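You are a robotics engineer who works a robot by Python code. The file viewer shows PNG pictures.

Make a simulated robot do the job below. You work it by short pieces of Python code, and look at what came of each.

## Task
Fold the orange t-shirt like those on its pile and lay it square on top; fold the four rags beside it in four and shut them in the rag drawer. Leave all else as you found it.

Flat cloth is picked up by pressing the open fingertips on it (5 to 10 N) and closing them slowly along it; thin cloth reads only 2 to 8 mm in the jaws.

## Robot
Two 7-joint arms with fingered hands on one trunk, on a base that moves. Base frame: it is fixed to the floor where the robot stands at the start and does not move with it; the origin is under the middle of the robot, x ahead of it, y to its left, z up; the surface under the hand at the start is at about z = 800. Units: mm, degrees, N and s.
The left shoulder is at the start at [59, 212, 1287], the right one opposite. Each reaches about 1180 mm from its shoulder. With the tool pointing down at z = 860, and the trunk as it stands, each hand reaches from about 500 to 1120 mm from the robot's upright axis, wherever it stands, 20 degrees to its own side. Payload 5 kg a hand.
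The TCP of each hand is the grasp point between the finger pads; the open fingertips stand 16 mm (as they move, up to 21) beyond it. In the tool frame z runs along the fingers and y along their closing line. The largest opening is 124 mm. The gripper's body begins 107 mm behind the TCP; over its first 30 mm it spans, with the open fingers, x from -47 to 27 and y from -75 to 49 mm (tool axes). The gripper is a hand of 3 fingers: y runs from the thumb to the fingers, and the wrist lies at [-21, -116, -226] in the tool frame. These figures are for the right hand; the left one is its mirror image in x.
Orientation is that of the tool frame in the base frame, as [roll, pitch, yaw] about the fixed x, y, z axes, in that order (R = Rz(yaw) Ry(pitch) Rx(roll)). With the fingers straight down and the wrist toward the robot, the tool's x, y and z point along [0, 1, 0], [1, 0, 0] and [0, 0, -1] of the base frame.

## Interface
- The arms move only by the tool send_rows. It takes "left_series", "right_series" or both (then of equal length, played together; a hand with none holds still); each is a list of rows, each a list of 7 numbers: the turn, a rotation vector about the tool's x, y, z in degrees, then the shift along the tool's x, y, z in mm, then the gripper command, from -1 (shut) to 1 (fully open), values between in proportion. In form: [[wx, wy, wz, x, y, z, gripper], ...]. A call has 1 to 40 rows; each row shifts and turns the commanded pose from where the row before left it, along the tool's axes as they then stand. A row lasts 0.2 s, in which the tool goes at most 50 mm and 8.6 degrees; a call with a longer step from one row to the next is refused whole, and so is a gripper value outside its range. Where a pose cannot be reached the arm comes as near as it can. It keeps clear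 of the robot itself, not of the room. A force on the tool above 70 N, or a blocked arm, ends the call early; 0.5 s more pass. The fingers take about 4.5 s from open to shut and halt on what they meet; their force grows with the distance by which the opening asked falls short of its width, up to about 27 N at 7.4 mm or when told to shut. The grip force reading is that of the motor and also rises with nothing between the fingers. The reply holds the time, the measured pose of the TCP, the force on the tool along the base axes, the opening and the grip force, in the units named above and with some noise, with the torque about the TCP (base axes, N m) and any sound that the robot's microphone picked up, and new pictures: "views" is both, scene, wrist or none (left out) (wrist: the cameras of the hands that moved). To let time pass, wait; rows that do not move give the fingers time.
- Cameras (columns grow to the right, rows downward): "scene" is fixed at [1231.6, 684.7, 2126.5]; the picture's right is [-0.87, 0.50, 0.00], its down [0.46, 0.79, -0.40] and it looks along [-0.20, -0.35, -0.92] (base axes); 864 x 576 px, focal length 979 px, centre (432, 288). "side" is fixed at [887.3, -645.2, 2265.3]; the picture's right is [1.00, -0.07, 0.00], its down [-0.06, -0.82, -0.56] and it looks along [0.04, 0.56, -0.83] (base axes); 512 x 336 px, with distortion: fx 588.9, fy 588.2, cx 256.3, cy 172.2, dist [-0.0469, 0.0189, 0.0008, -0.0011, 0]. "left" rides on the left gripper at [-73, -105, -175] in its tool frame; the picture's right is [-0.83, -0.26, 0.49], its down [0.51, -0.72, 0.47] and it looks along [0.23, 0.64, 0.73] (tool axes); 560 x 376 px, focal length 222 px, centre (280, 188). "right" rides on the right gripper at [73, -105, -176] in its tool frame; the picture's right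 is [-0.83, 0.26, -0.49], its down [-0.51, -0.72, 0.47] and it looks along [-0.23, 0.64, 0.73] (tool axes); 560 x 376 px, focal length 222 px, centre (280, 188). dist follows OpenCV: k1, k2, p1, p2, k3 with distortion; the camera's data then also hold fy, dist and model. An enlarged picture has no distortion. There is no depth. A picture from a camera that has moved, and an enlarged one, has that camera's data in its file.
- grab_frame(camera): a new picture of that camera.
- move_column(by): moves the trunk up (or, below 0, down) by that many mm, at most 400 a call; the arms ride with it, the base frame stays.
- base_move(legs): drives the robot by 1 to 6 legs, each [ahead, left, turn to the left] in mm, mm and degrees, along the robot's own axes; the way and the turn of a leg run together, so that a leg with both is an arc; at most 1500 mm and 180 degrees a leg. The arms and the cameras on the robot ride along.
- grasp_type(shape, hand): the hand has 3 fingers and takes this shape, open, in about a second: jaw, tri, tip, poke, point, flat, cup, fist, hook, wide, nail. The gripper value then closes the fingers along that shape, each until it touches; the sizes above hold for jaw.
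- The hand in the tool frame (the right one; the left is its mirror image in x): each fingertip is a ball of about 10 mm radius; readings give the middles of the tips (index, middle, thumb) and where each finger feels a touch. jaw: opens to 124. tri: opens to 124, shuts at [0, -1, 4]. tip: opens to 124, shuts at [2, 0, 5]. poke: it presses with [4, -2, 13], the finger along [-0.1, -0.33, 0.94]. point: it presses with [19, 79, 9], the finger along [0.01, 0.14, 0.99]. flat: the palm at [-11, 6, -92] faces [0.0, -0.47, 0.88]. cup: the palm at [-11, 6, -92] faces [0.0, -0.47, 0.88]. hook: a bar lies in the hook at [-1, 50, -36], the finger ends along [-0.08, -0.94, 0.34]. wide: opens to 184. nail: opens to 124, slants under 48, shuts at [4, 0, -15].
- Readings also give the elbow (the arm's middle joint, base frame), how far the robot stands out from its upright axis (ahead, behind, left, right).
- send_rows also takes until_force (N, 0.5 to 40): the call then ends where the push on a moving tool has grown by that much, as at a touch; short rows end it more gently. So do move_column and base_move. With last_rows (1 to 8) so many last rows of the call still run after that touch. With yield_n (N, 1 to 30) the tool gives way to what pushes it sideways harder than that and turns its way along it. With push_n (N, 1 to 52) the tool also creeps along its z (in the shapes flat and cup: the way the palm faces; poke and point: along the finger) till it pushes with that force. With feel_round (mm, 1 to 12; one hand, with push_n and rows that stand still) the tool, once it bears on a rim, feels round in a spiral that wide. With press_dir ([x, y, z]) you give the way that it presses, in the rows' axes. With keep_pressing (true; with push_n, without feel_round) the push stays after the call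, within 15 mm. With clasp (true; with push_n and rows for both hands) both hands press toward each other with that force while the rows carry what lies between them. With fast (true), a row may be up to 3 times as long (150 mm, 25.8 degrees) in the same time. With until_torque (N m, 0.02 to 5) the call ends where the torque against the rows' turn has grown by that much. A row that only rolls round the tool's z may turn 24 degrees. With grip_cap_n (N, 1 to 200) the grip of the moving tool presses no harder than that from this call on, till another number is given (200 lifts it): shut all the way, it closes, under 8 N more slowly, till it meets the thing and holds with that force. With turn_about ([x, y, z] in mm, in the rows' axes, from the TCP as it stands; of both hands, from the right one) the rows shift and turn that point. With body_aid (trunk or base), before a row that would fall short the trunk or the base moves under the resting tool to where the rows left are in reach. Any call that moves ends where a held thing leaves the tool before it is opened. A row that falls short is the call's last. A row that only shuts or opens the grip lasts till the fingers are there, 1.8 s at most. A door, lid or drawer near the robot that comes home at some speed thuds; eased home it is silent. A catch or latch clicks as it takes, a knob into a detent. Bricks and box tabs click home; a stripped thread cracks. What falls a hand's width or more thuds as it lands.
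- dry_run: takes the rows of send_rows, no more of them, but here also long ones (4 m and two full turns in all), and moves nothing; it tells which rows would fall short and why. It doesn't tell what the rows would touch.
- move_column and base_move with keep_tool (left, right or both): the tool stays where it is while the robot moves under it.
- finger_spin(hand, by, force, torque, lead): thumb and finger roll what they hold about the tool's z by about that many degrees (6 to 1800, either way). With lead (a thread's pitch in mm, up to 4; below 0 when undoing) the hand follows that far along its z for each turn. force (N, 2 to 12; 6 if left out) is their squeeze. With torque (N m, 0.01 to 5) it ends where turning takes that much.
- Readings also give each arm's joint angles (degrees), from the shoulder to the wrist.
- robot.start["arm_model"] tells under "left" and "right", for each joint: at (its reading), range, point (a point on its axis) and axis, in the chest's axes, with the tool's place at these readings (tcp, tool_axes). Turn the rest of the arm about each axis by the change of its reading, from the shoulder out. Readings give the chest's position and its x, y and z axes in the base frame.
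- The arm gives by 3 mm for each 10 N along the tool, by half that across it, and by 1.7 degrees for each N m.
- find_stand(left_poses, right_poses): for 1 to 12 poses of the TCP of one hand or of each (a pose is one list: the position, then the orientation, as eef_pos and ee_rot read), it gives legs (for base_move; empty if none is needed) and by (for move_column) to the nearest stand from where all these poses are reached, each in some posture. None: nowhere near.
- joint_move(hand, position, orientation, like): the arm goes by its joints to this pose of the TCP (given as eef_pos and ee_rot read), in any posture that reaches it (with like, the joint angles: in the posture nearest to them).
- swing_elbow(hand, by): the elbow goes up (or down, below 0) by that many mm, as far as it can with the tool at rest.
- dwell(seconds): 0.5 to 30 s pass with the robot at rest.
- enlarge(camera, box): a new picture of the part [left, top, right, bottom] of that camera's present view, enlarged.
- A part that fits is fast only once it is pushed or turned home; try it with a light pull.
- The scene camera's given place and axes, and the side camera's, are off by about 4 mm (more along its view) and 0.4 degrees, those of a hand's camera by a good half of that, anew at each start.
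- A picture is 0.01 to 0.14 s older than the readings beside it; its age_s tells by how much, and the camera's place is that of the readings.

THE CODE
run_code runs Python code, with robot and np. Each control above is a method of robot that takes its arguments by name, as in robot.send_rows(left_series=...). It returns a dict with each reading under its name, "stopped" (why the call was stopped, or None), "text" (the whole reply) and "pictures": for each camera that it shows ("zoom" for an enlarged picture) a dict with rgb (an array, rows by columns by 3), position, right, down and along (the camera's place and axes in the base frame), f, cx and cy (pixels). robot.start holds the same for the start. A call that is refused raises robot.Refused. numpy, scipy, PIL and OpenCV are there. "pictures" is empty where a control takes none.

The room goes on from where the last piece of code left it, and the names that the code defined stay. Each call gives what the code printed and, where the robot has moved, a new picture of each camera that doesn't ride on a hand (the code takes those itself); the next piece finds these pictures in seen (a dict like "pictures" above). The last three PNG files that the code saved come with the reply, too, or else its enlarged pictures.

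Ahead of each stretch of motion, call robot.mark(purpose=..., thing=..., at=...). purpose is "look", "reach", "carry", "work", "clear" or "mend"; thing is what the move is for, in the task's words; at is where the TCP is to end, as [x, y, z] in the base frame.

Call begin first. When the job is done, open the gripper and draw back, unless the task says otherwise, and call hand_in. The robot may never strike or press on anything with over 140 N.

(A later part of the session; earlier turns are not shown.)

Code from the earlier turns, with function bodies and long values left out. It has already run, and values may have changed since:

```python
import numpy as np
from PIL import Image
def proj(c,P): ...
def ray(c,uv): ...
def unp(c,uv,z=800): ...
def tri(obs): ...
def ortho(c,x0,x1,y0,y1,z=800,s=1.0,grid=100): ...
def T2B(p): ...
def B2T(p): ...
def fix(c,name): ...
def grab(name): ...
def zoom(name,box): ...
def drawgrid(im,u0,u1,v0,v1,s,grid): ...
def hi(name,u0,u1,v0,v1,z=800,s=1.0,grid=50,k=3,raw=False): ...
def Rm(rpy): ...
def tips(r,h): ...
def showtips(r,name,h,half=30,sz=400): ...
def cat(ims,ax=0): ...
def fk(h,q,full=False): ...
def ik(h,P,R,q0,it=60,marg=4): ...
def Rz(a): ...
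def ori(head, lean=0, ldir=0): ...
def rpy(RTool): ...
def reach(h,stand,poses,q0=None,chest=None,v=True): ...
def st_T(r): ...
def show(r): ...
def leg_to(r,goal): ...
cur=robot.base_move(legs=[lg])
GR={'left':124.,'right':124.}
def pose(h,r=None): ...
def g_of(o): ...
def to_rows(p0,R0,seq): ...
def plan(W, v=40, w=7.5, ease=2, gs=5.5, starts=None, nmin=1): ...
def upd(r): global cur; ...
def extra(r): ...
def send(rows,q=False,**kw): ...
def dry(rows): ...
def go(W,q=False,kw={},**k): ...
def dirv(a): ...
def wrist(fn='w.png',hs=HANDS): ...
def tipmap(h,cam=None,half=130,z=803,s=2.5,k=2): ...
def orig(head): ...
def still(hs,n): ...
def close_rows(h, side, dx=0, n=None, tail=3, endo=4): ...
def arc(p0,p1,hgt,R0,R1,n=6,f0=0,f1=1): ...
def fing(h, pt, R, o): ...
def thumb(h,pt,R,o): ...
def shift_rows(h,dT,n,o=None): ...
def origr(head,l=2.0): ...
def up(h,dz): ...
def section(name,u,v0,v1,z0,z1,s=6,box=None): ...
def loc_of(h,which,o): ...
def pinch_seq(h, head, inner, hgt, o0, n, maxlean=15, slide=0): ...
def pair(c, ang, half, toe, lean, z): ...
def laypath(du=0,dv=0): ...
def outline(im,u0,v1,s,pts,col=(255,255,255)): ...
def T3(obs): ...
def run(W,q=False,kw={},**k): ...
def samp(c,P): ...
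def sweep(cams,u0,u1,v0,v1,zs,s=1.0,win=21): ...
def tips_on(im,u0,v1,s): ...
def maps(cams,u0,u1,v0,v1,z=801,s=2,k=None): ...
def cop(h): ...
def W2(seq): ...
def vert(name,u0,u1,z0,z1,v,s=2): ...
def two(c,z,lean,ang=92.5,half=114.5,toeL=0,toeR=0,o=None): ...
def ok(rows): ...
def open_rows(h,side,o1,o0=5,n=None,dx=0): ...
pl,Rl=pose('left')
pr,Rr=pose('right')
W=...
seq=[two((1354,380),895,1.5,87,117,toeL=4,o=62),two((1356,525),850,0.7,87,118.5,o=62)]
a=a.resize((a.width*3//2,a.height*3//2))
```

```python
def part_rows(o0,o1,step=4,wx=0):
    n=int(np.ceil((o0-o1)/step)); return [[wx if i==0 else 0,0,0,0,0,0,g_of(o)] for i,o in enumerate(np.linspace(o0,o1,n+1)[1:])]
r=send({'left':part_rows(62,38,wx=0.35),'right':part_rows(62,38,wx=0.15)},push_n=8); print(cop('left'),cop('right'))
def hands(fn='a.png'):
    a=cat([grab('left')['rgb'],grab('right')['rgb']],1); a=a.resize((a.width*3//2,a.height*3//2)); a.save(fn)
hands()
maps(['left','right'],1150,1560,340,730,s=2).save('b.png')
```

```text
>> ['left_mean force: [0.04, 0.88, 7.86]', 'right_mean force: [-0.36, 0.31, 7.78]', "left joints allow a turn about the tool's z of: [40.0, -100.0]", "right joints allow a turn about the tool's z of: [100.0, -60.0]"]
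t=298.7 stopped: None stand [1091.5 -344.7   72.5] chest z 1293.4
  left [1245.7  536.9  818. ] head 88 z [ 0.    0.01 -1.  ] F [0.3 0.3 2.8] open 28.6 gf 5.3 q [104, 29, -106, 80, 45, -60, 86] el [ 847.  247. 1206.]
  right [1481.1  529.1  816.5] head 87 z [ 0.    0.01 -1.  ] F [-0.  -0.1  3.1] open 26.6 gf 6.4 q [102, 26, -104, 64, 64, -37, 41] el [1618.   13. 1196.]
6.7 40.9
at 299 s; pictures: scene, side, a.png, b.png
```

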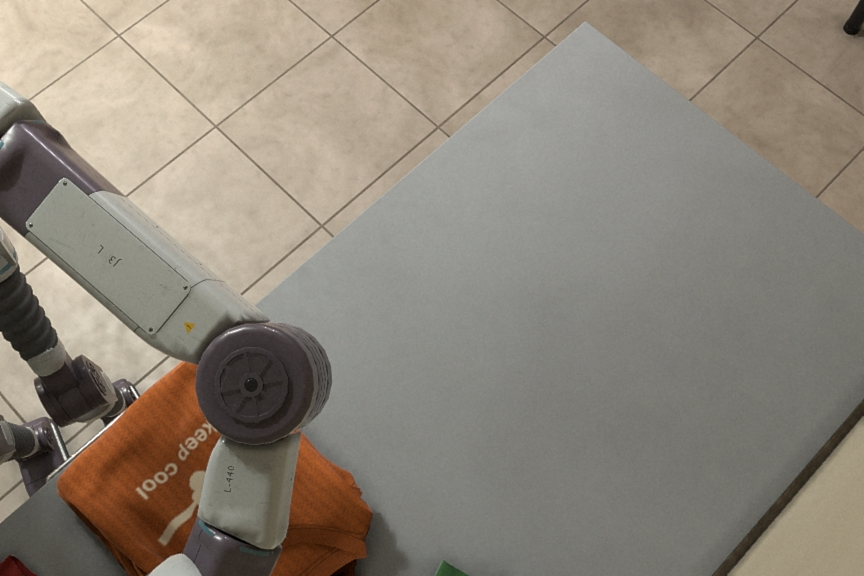

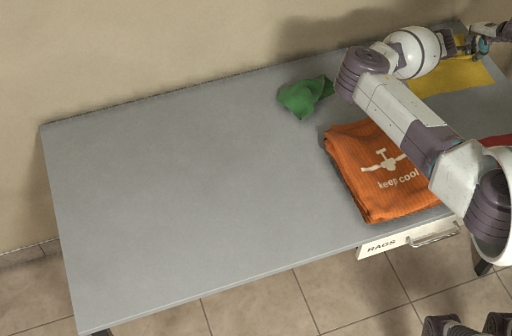

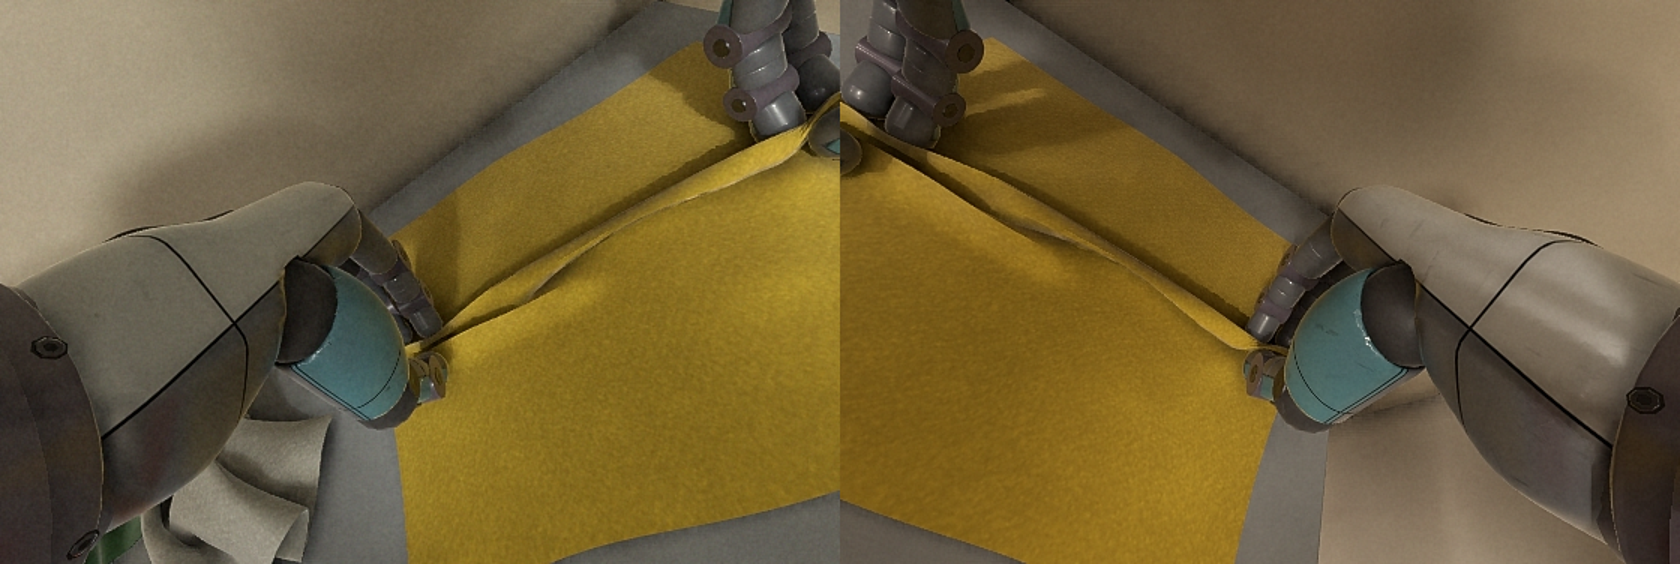

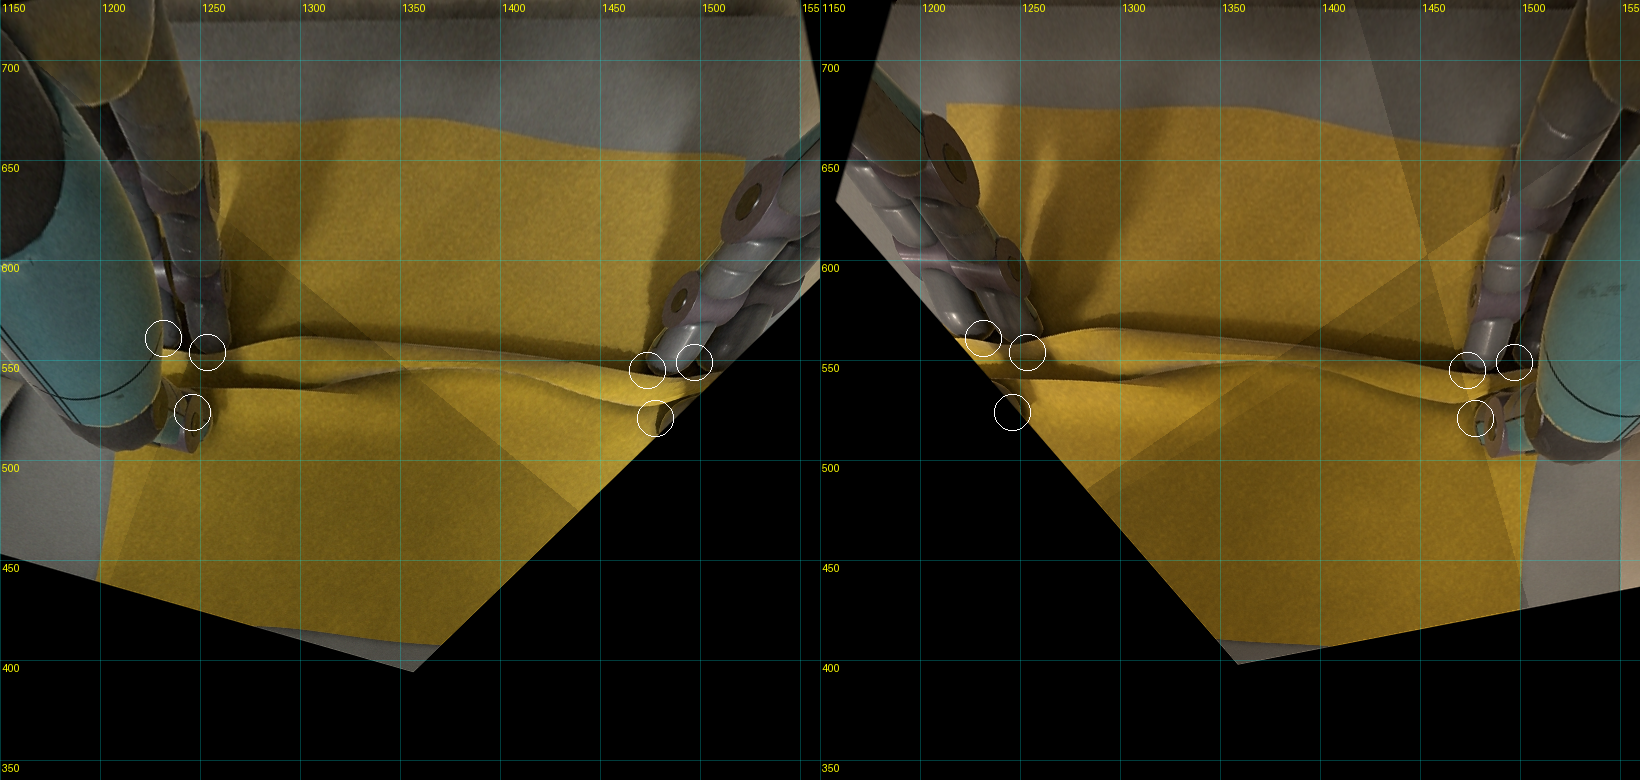

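```python
GR['left']=GR['right']=28
r=send({h:close_rows(h,0) for h in('left','right')},push_n=8); GR['left']=GR['right']=0
print(cop('left'),cop('right'),cur['left_fingertips'],cur['right_fingertips'])
hands()
maps(['left','right'],1150,1560,340,730,s=2).save('b.png')
z1=zoom('left',[440,40,560,140])['rgb']; z2=zoom('right',[0,40,120,140])['rgb']
a=cat([z1,z2],1); a.resize((1500,int(a.height*1500/a.width))).save('c.png')
```

```text
>> ['left_mean force: [0.16, 0.01, 7.66]', 'right_mean force: [0.1, -0.88, 7.92]', 'right_touch: [[12.7, 13.0, 15.5], -, -]', "left joints allow a turn about the tool's z of: [40.0, -100.0]", "right joints allow a turn about the tool's z of: [100.0, -60.0]"]
t=302.6 stopped: None stand [1091.5 -344.8   72.5] chest z 1293.7
  left [1246.1  536.4  818.8] head 88 z [ 0.    0.01 -1.  ] F [ 0.5 -0.   8.3] open 6.4 gf 27.1 q [103, 29, -106, 80, 44, -60, 86] el [ 847.  246. 1205.]
  right [1480.   528.1  818.1] head 87 z [-0.    0.02 -1.  ] F [-1.3 -1.2  8.3] open 8.6 gf 26.9 q [102, 26, -104, 64, 64, -37, 41] el [1618.   12. 1196.]
10.9 15.5 [[-8.3, 12.1, 4.1], [14.9, 8.5, 2.5], [-0.6, -5.4, 2.5]] [[8.1, 11.0, 3.6], [-15.2, 14.6, 4.3], [1.5, -7.3, 1.9]]
at 303 s; pictures: scene, side, a.png, b.png, c.png
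```

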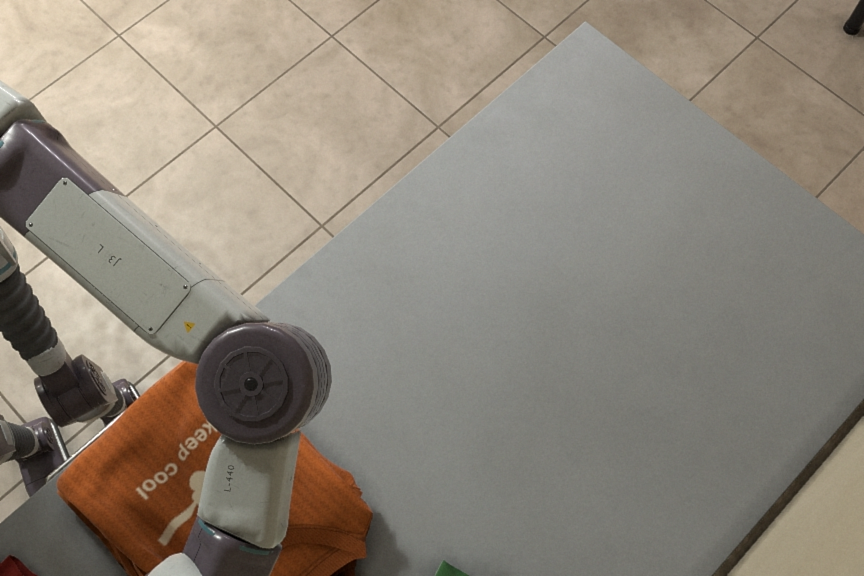

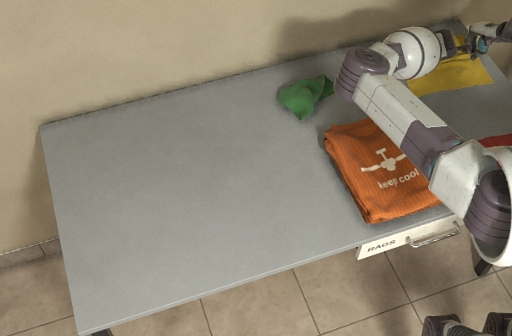

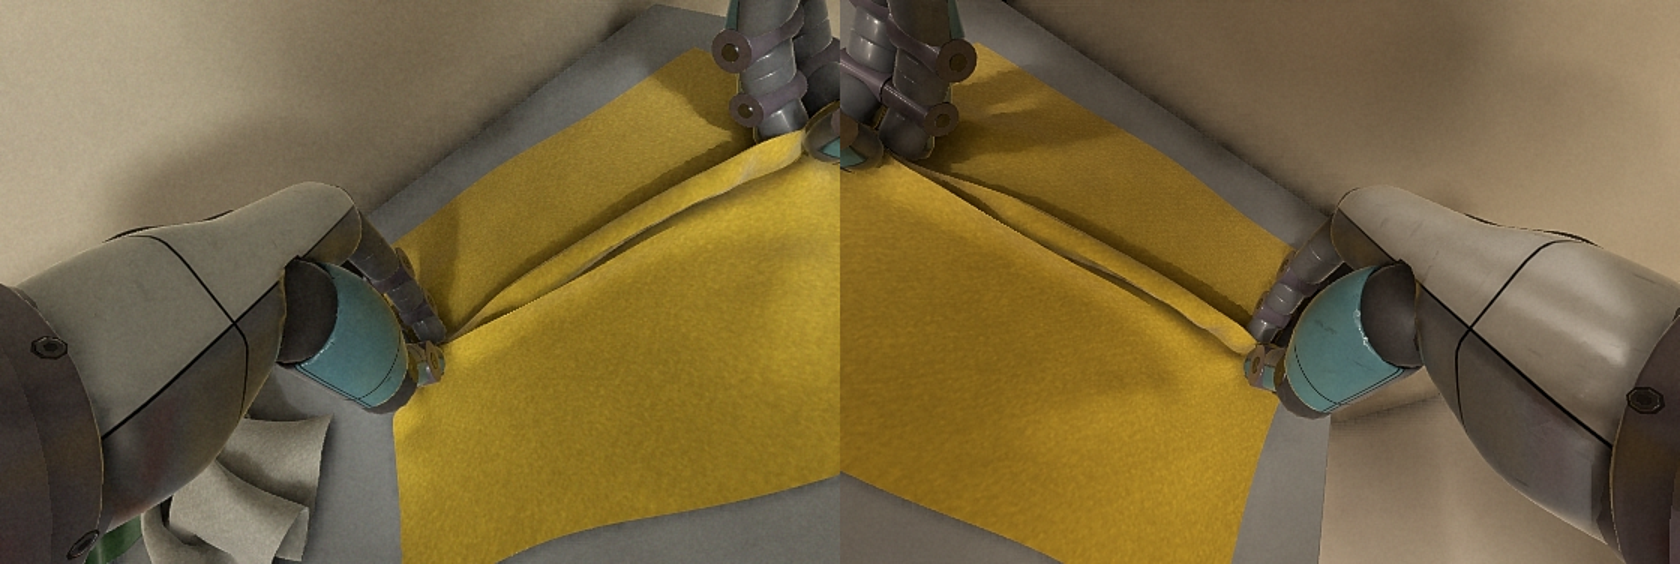

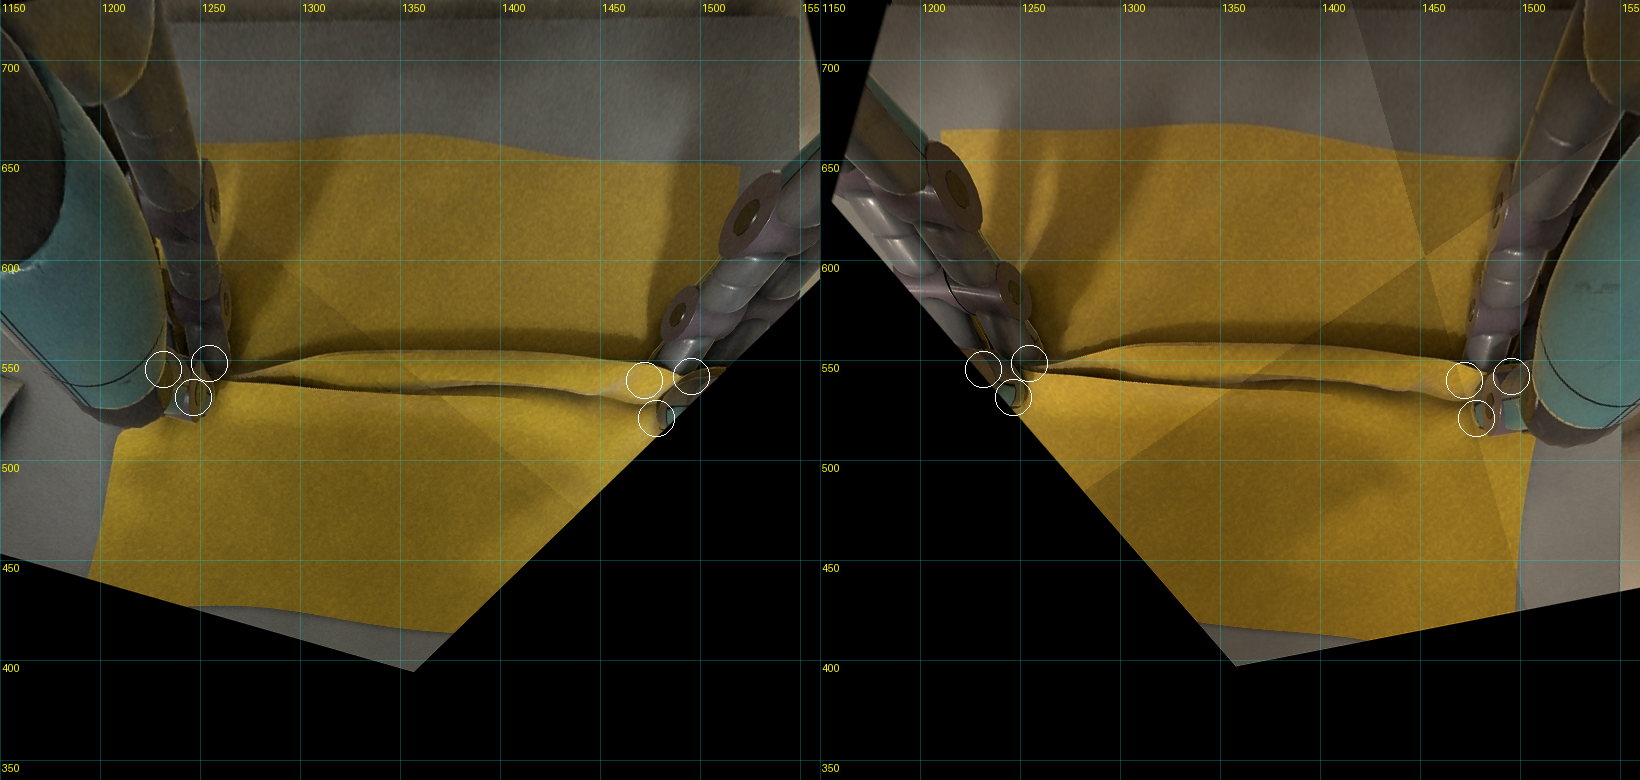

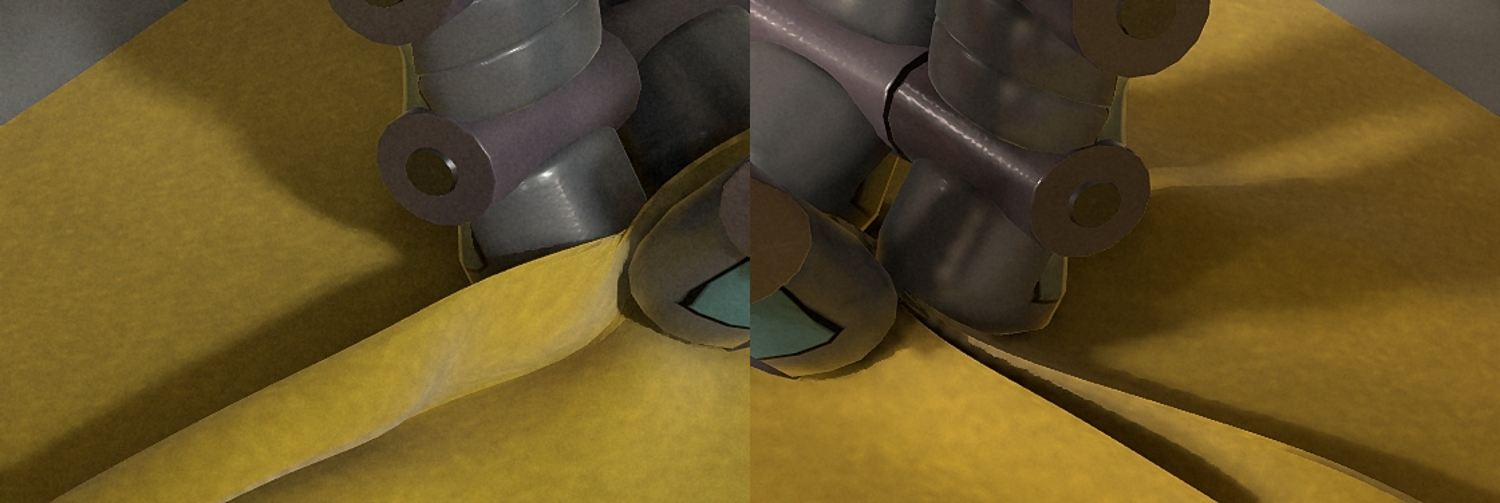

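```python
robot.mark(purpose='work',thing='yellow rag',at=list(T2B(np.array([1470,480,965.])).round()))
seq=[two((1363,532),832,0.5,88,116.5),two((1362,528),880,1,88,115.5),two((1356,485),965,4,89,115.5)]
r=run(W2(seq),v=18,ease=3)
hands()
cat([vert('left',1150,1550,780,1000,485),vert('right',1150,1550,780,1000,485)],1).save('b.png')
Image.fromarray(zoom('side',[400,10,512,130])['rgb']).save('c.png')
```

```text
>> ["left joints allow a turn about the tool's z of: [220.0, -110.0]", "right joints allow a turn about the tool's z of: [150.0, -110.0]"]
t=305.5 stopped: None stand [1091.5 -344.8   72.5] chest z 1293.9
  left [1240.6  487.8  958.9] head 89 z [-0.    0.06 -1.  ] F [0.8 0.1 0. ] open 2.4 gf 26.9 q [113, 35, -103, 97, 46, -73, 90] el [ 801.  245. 1278.]
  right [1473.4  483.9  959.9] head 89 z [ 0.01  0.06 -1.  ] F [-0.7 -0.4 -0.2] open 5.5 gf 27.5 q [112, 36, -102, 84, 62, -46, 46] el [1678.  -35. 1272.]
at 307 s; pictures: scene, side, a.png, b.png, c.png
```

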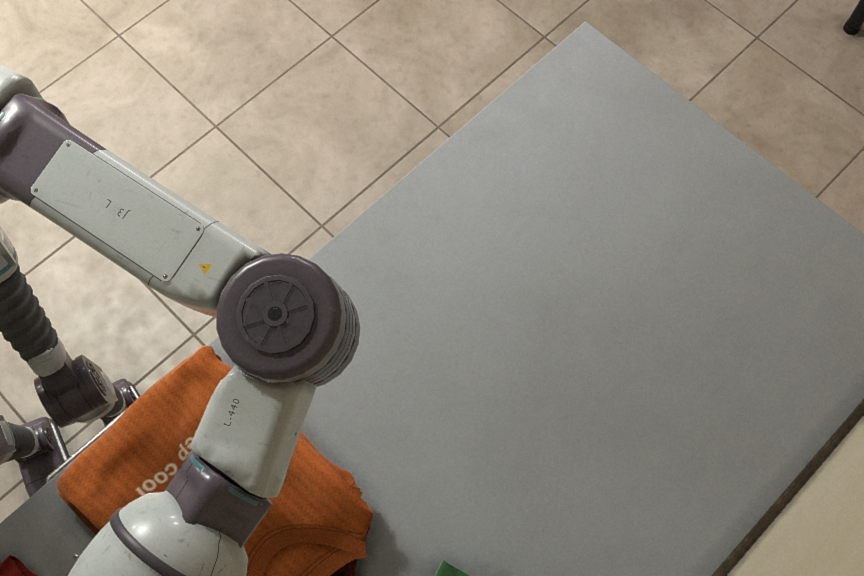

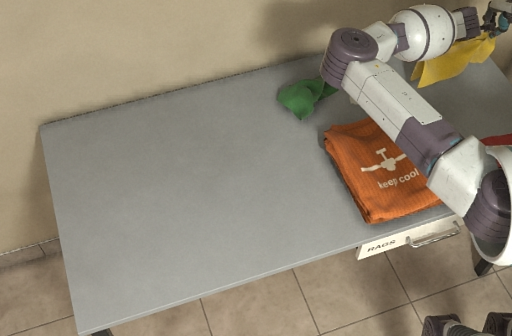

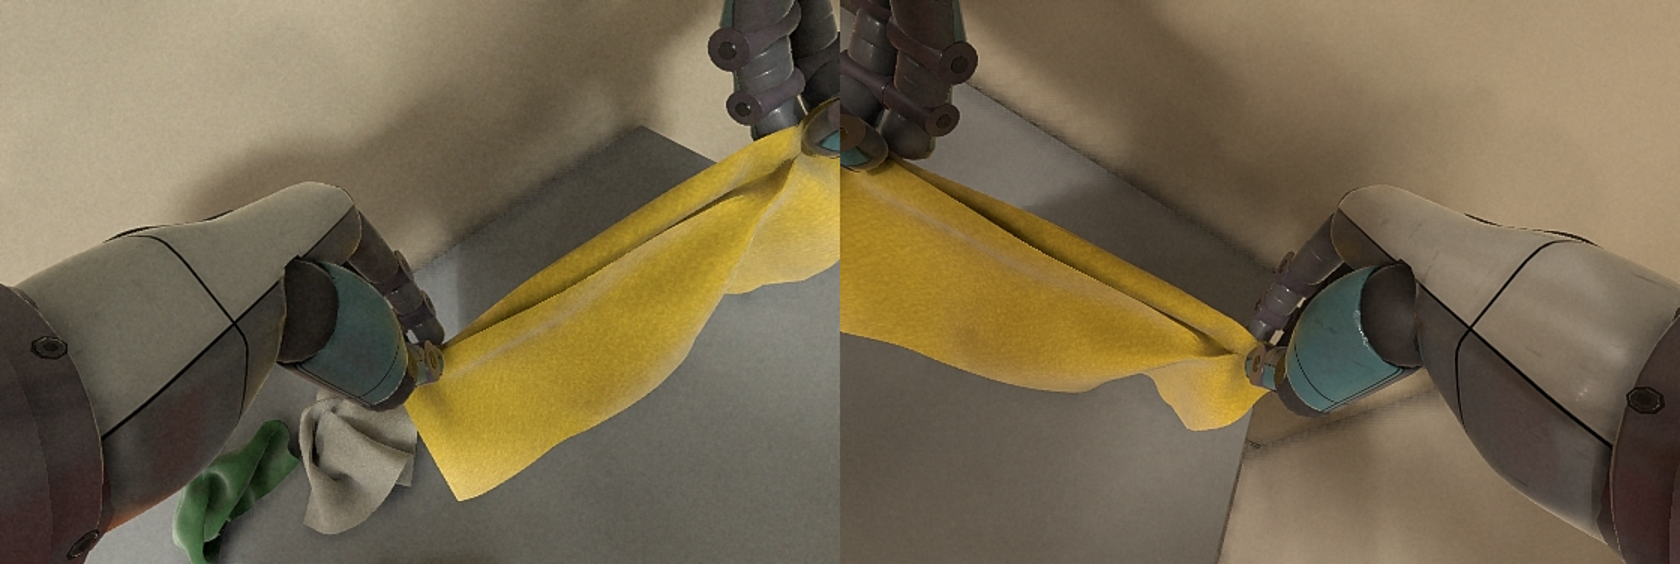

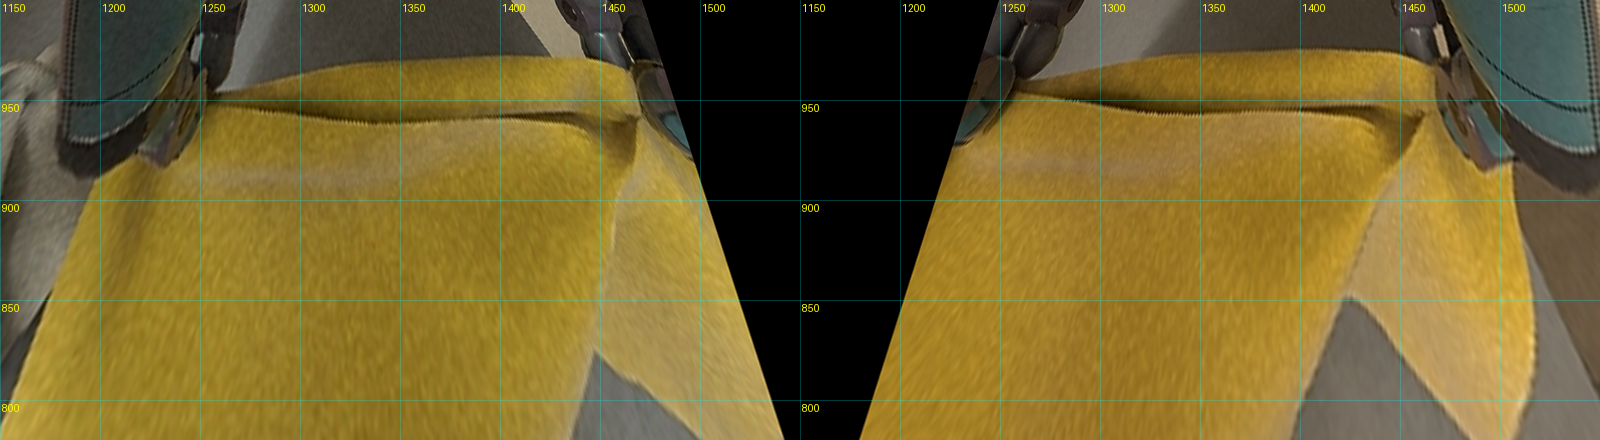

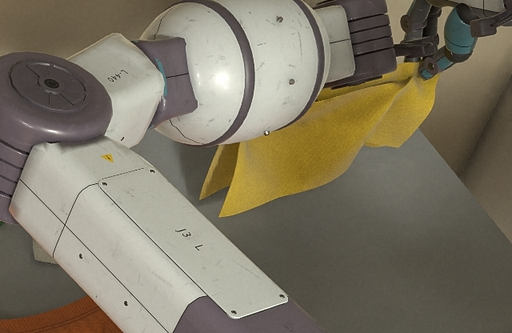

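```python
cs=zoom('side',[400,10,512,130]); print(cs['rgb'].shape)
cl=grab('left'); cr=grab('right')
z=zoom('side',[400,55,470,100]); Image.fromarray(z['rgb']).resize((1024,int(z['rgb'].shape[0]*2))).save('a.png')
```

```text
(333, 512, 3)
at 310 s; pictures: a.png
```

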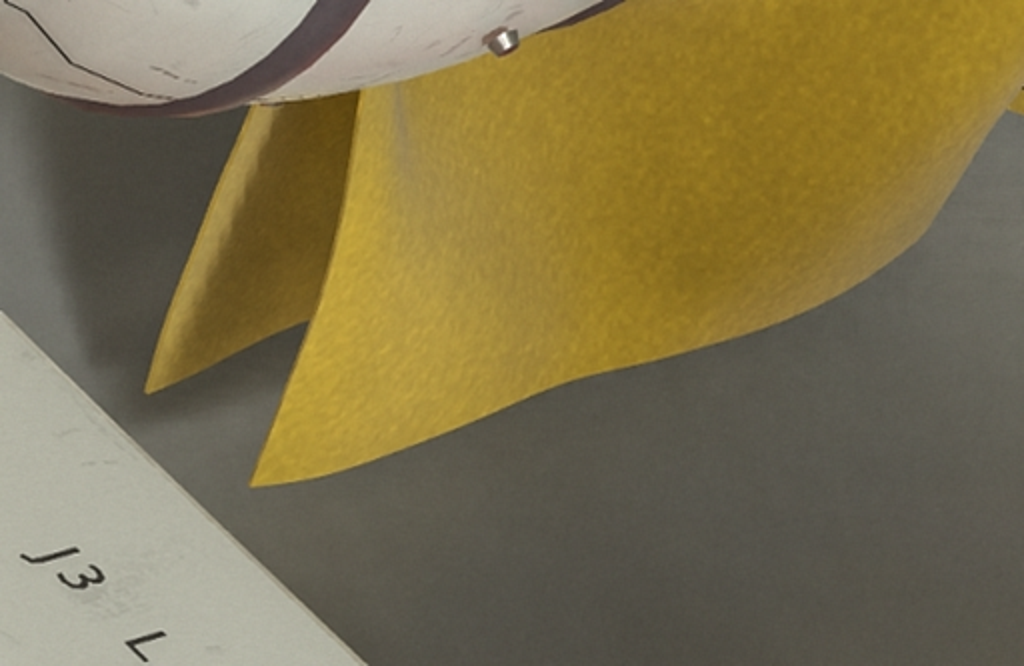

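```python
print(T3([(z,(250/2,487/2)),(cl,(460/1.5,501/1.5))]))
for zz in(800,815,830,845): print(zz,B2T(unp(z,(146/2,393/2),zz)).round(), np.linalg.norm(B2T(unp(z,(146/2,393/2),zz))-[1240,488,955]).round())
```

```text
(array([1191.7,  427.8,  849. ]), array([4.1, 4.1]))
800 [1214.  503.  800.] 158.0
815 [1204.  492.  815.] 145.0
830 [1194.  480.  830.] 133.0
845 [1185.  469.  845.] 125.0
at 310 s; pictures: none, as the robot has not moved
```

```python
vend,lean=275,36
pre=[two((1354,470),958,20,89.5,116),two((1352,440),940,lean,90,116)]
lay=[two((1351,385),898,lean,90,116),two((1350,325),855,lean,90,116),two((1350,vend),826,lean,90,116)]
rel=[two((1350,vend-4),829,lean,90,116,o=16),two((1350,vend-32),833,lean,90,116,o=24),two((1350,vend-30),875,lean*.6,90,116,o=40)]
o,t=ok(plan(W2(pre+lay+rel),v=20)); print(t)
if o:
    robot.mark(purpose='work',thing='yellow rag',at=list(T2B(np.array([1466,vend,826.])).round()))
    r=run(W2(pre),v=20,w=6)
    hands()
    Image.fromarray(zoom('side',[400,10,512,130])['rgb']).save('c.png')
```

```text
every row is in reach
  >> ["left joints allow a turn about the tool's z of: [100.0, -70.0]", "right joints allow a turn about the tool's z of: [150.0, -310.0]"]
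t=314.6 stopped: None stand [1091.5 -344.8   72.5] chest z 1294.2
  left [1235.9  439.2  940.5] head 90 z [ 0.    0.59 -0.81] F [0.7 0.3 0.7] open 2.2 gf 26.5 q [107, 34, -114, 111, 4, -92, 114] el [ 810.  244. 1233.]
  right [1468.2  440.4  940.2] head 90 z [-0.    0.59 -0.81] F [-0.1 -0.7 -0.5] open 5.5 gf 27.1 q [88, 48, -85, 102, -4, -37, 84] el [1727. -150. 1142.]
at 315 s; pictures: scene, side, a.png, c.png
```

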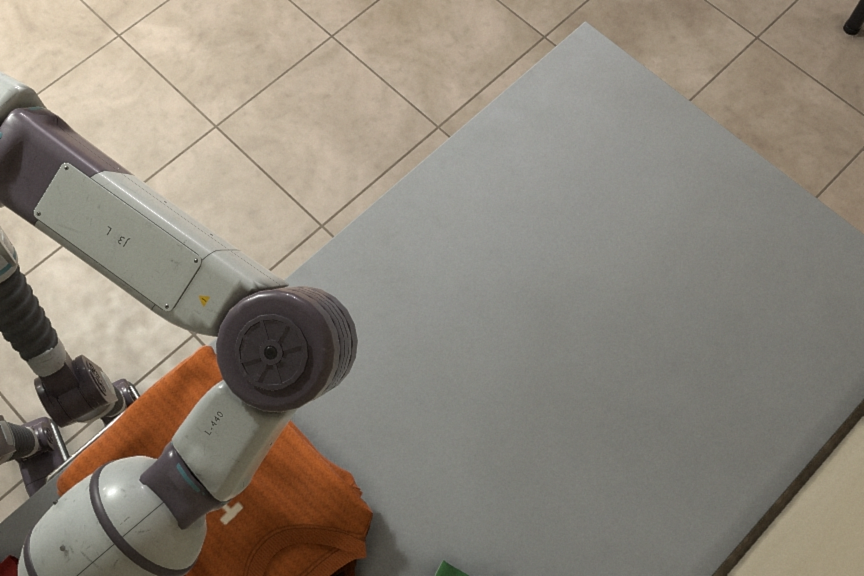

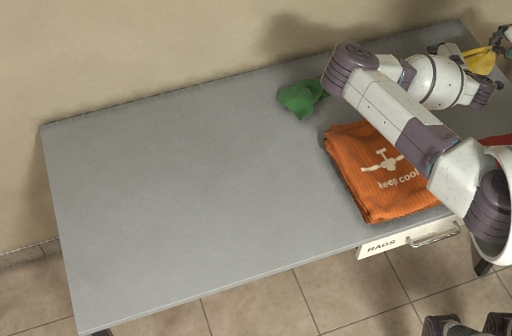

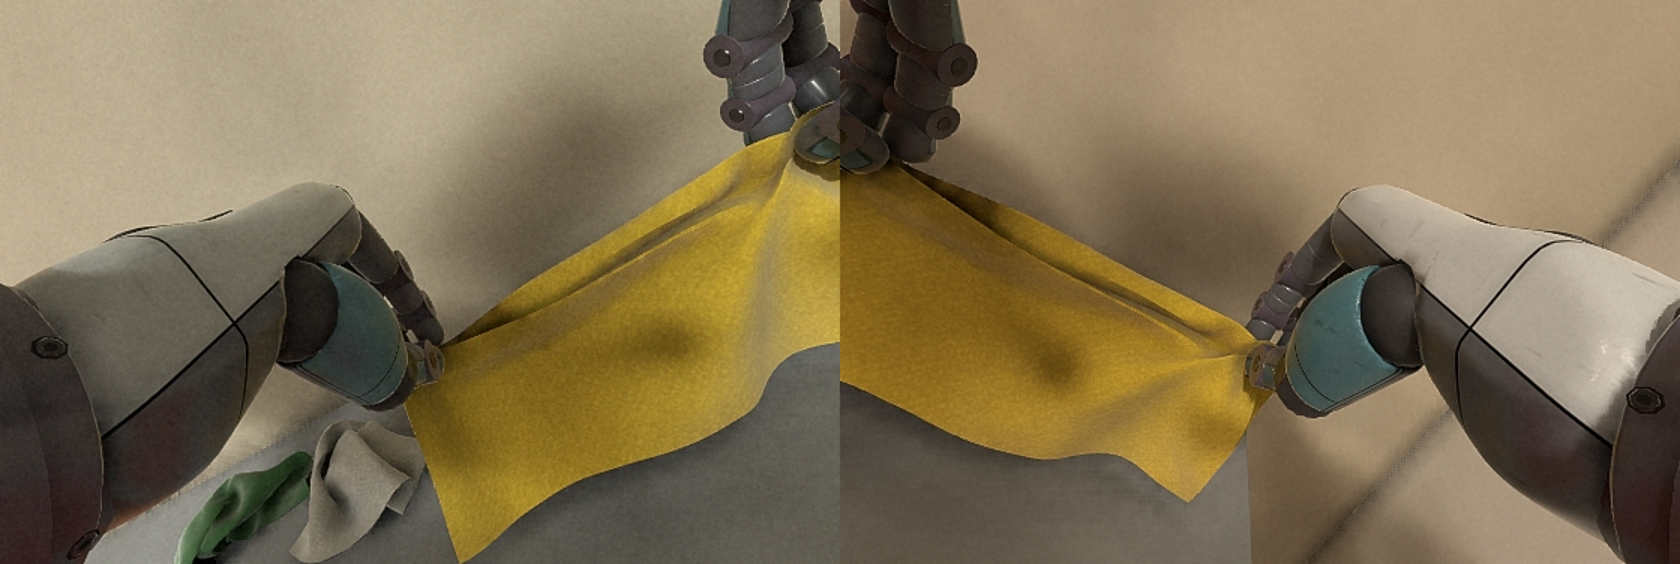

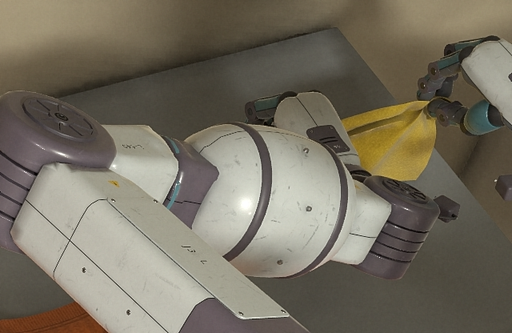

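```python
cl=grab('left'); cr=grab('right')
for c,uv,h in[(cl,(460/1.5,563/1.5),'left'),(cl,(620/1.5,470/1.5),'left'),(cr,((1189-840)/1.5,502/1.5),'right'),(cr,((1040-840)/1.5,458/1.5),'right')]:
    print([ (B2T(unp(c,uv,zz)).round().tolist(), np.linalg.norm(B2T(unp(c,uv,zz))-pose(h)[0]).round()) for zz in(810,825)])
```

```text
[([1187.0, 404.0, 810.0], np.float64(144.0)), ([1196.0, 393.0, 825.0], np.float64(131.0))]
[([1306.0, 423.0, 810.0], np.float64(149.0)), ([1306.0, 411.0, 825.0], np.float64(138.0))]
[([1490.0, 439.0, 810.0], np.float64(132.0)), ([1483.0, 426.0, 825.0], np.float64(117.0))]
[([1384.0, 429.0, 810.0], np.float64(155.0)), ([1385.0, 416.0, 825.0], np.float64(144.0))]
at 316 s; pictures: none, as the robot has not moved
```

```python
vend=268
lay1=[two((1352,405),925,38,90,116,toeL=10),two((1351,355),908,38,90,116,toeL=10)]
lay2=[two((1350,305),862,37,90,116,toeL=5),two((1350,vend),826,36,90,116)]
rel=[two((1350,vend-4),829,lean,90,116,o=16),two((1350,vend-32),833,lean,90,116,o=24),two((1350,vend-30),875,lean*.6,90,116,o=40)]
o,t=ok(plan(W2(lay1+lay2+rel),v=20)); print(t)
if o:
    r=run(W2(lay1),v=22,w=6,ease=1)
    hands()
    maps(['left','right'],1150,1560,200,560,s=2).save('b.png')
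```

```text
every row is in reach
  >> ["left joints allow a turn about the tool's z of: [100.0, -40.0]", "right joints allow a turn about the tool's z of: [140.0, -300.0]"]
t=317.3 stopped: None stand [1091.5 -344.8   72.5] chest z 1292.7
  left [1235.   355.4  907.3] head 80 z [ 0.11  0.61 -0.79] F [0.8 0.3 1.2] open 2.2 gf 26.5 q [105, 36, -119, 121, -7, -93, 116] el [ 790.  237. 1209.]
  right [1465.7  355.6  907.3] head 90 z [ 0.    0.62 -0.79] F [-0.2 -0.8 -0.4] open 5.5 gf 26.8 q [79, 55, -83, 112, -17, -41, 91] el [1747. -217. 1119.]
at 319 s; pictures: scene, side, a.png, b.png
```

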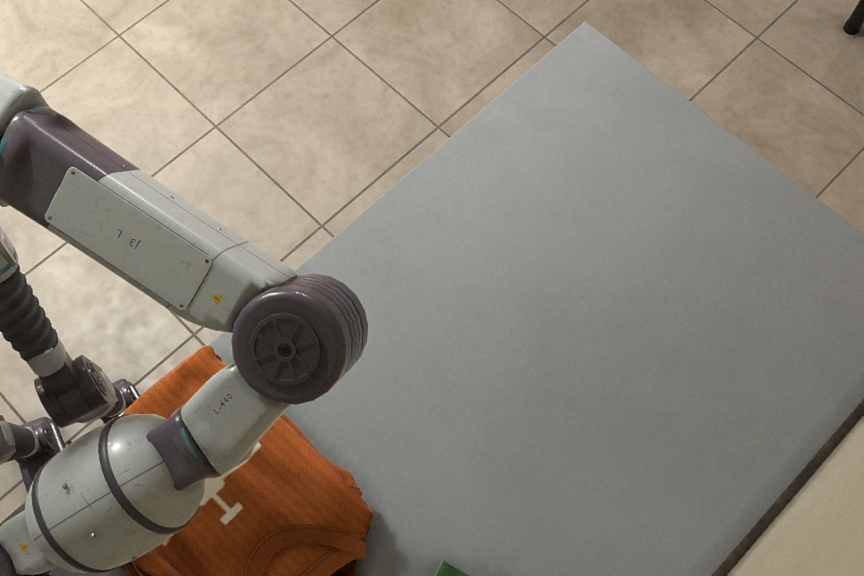

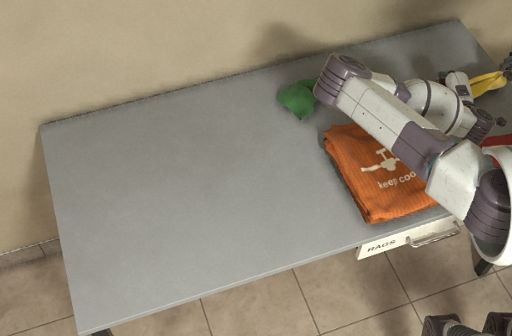

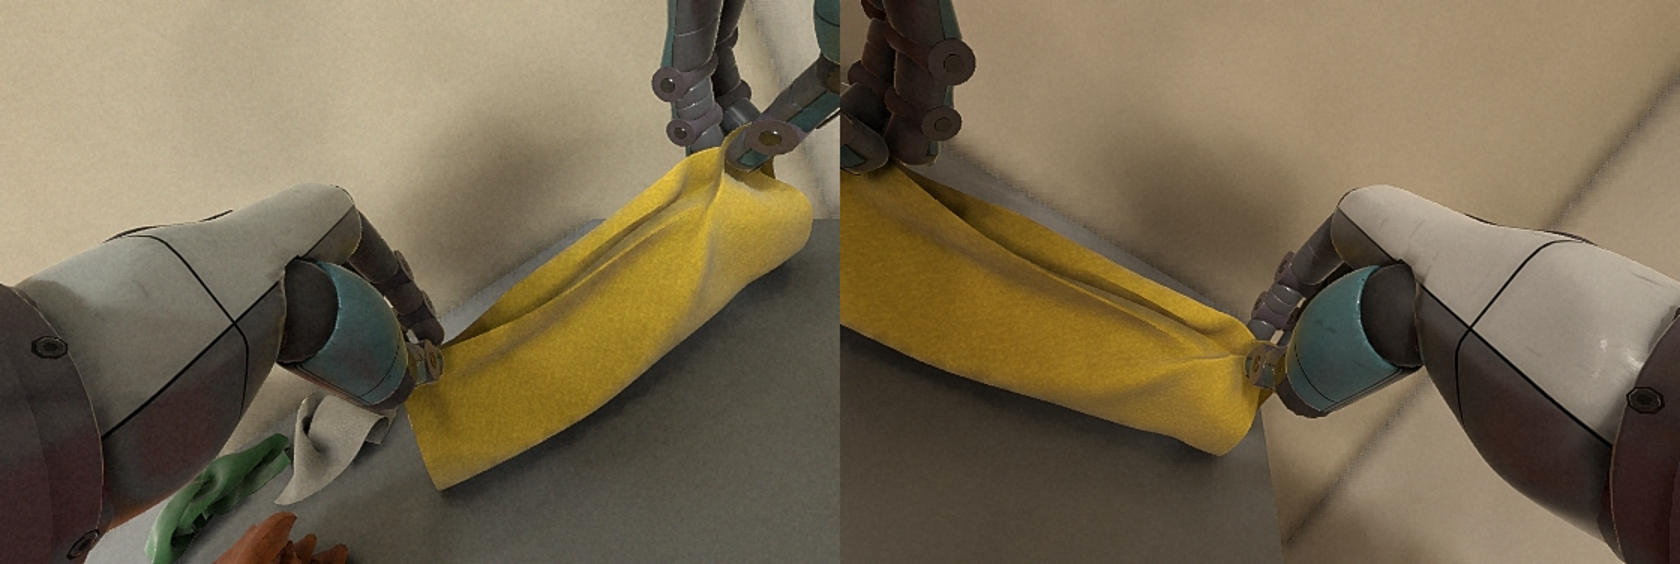

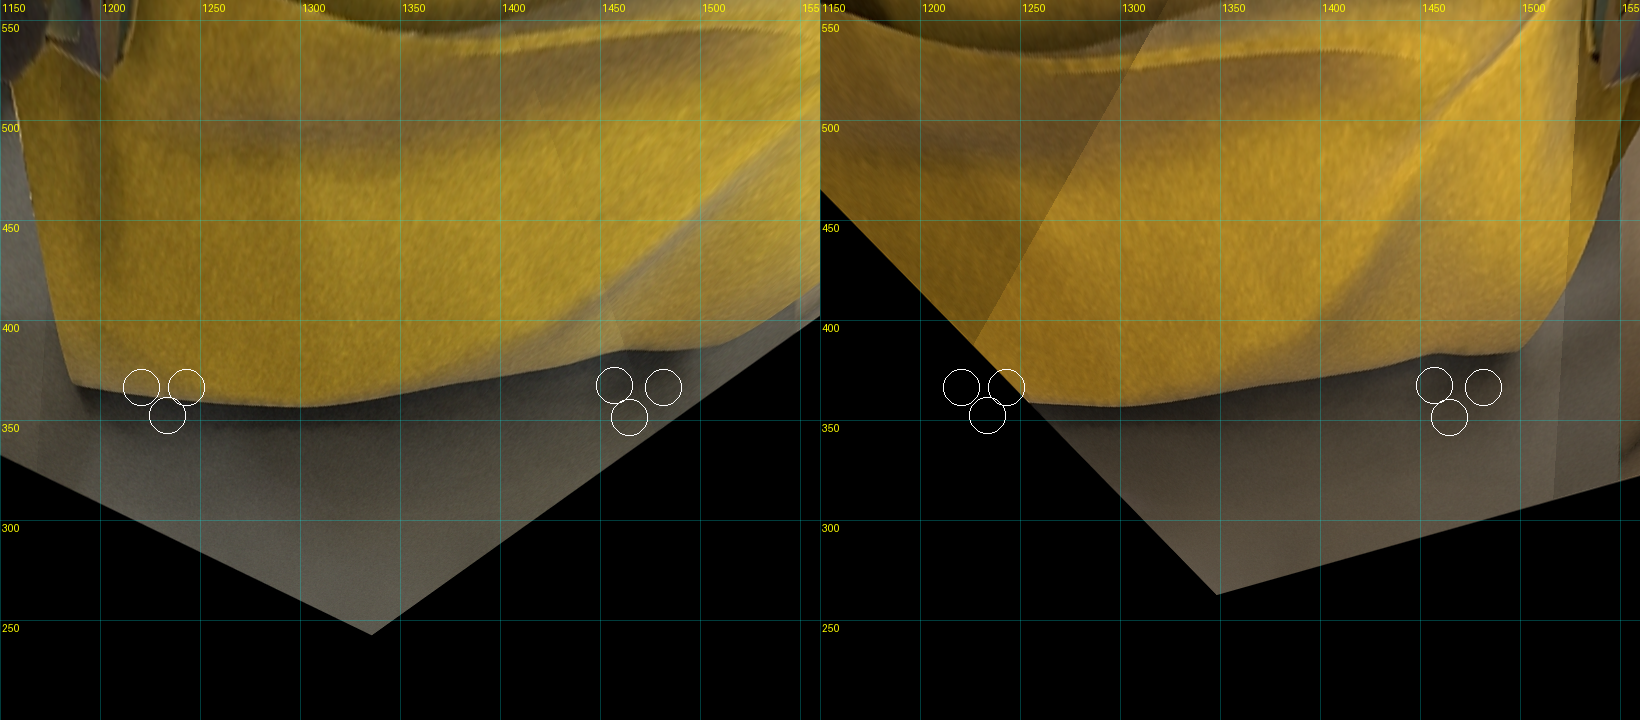

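```python
vend=260
lay2=[two((1350,300),864,37,90,116,toeL=5),two((1350,vend),826,36,90,116)]
r=run(W2(lay2),v=20,w=6,ease=1)
hands()
maps(['left','right'],1150,1560,160,520,s=2).save('b.png')
```

```text
>> ["left joints allow a turn about the tool's z of: [130.0, -120.0]", "right joints allow a turn about the tool's z of: [140.0, -290.0]"]
t=323.5 stopped: None stand [1091.5 -344.8   72.5] chest z 1293.1
  left [1234.1  259.1  826.6] head 90 z [-0.    0.59 -0.81] F [ 1.1 -0.   1.5] open 2.2 gf 27.0 q [93, 27, -119, 120, -7, -112, 122] el [ 857.  225. 1119.]
  right [1466.6  260.1  826. ] head 90 z [-0.    0.59 -0.8 ] F [-0.7 -0.5  0.1] open 5.5 gf 26.7 q [68, 60, -83, 117, -31, -41, 99] el [1753. -286. 1098.]
at 325 s; pictures: scene, side, a.png, b.png
```

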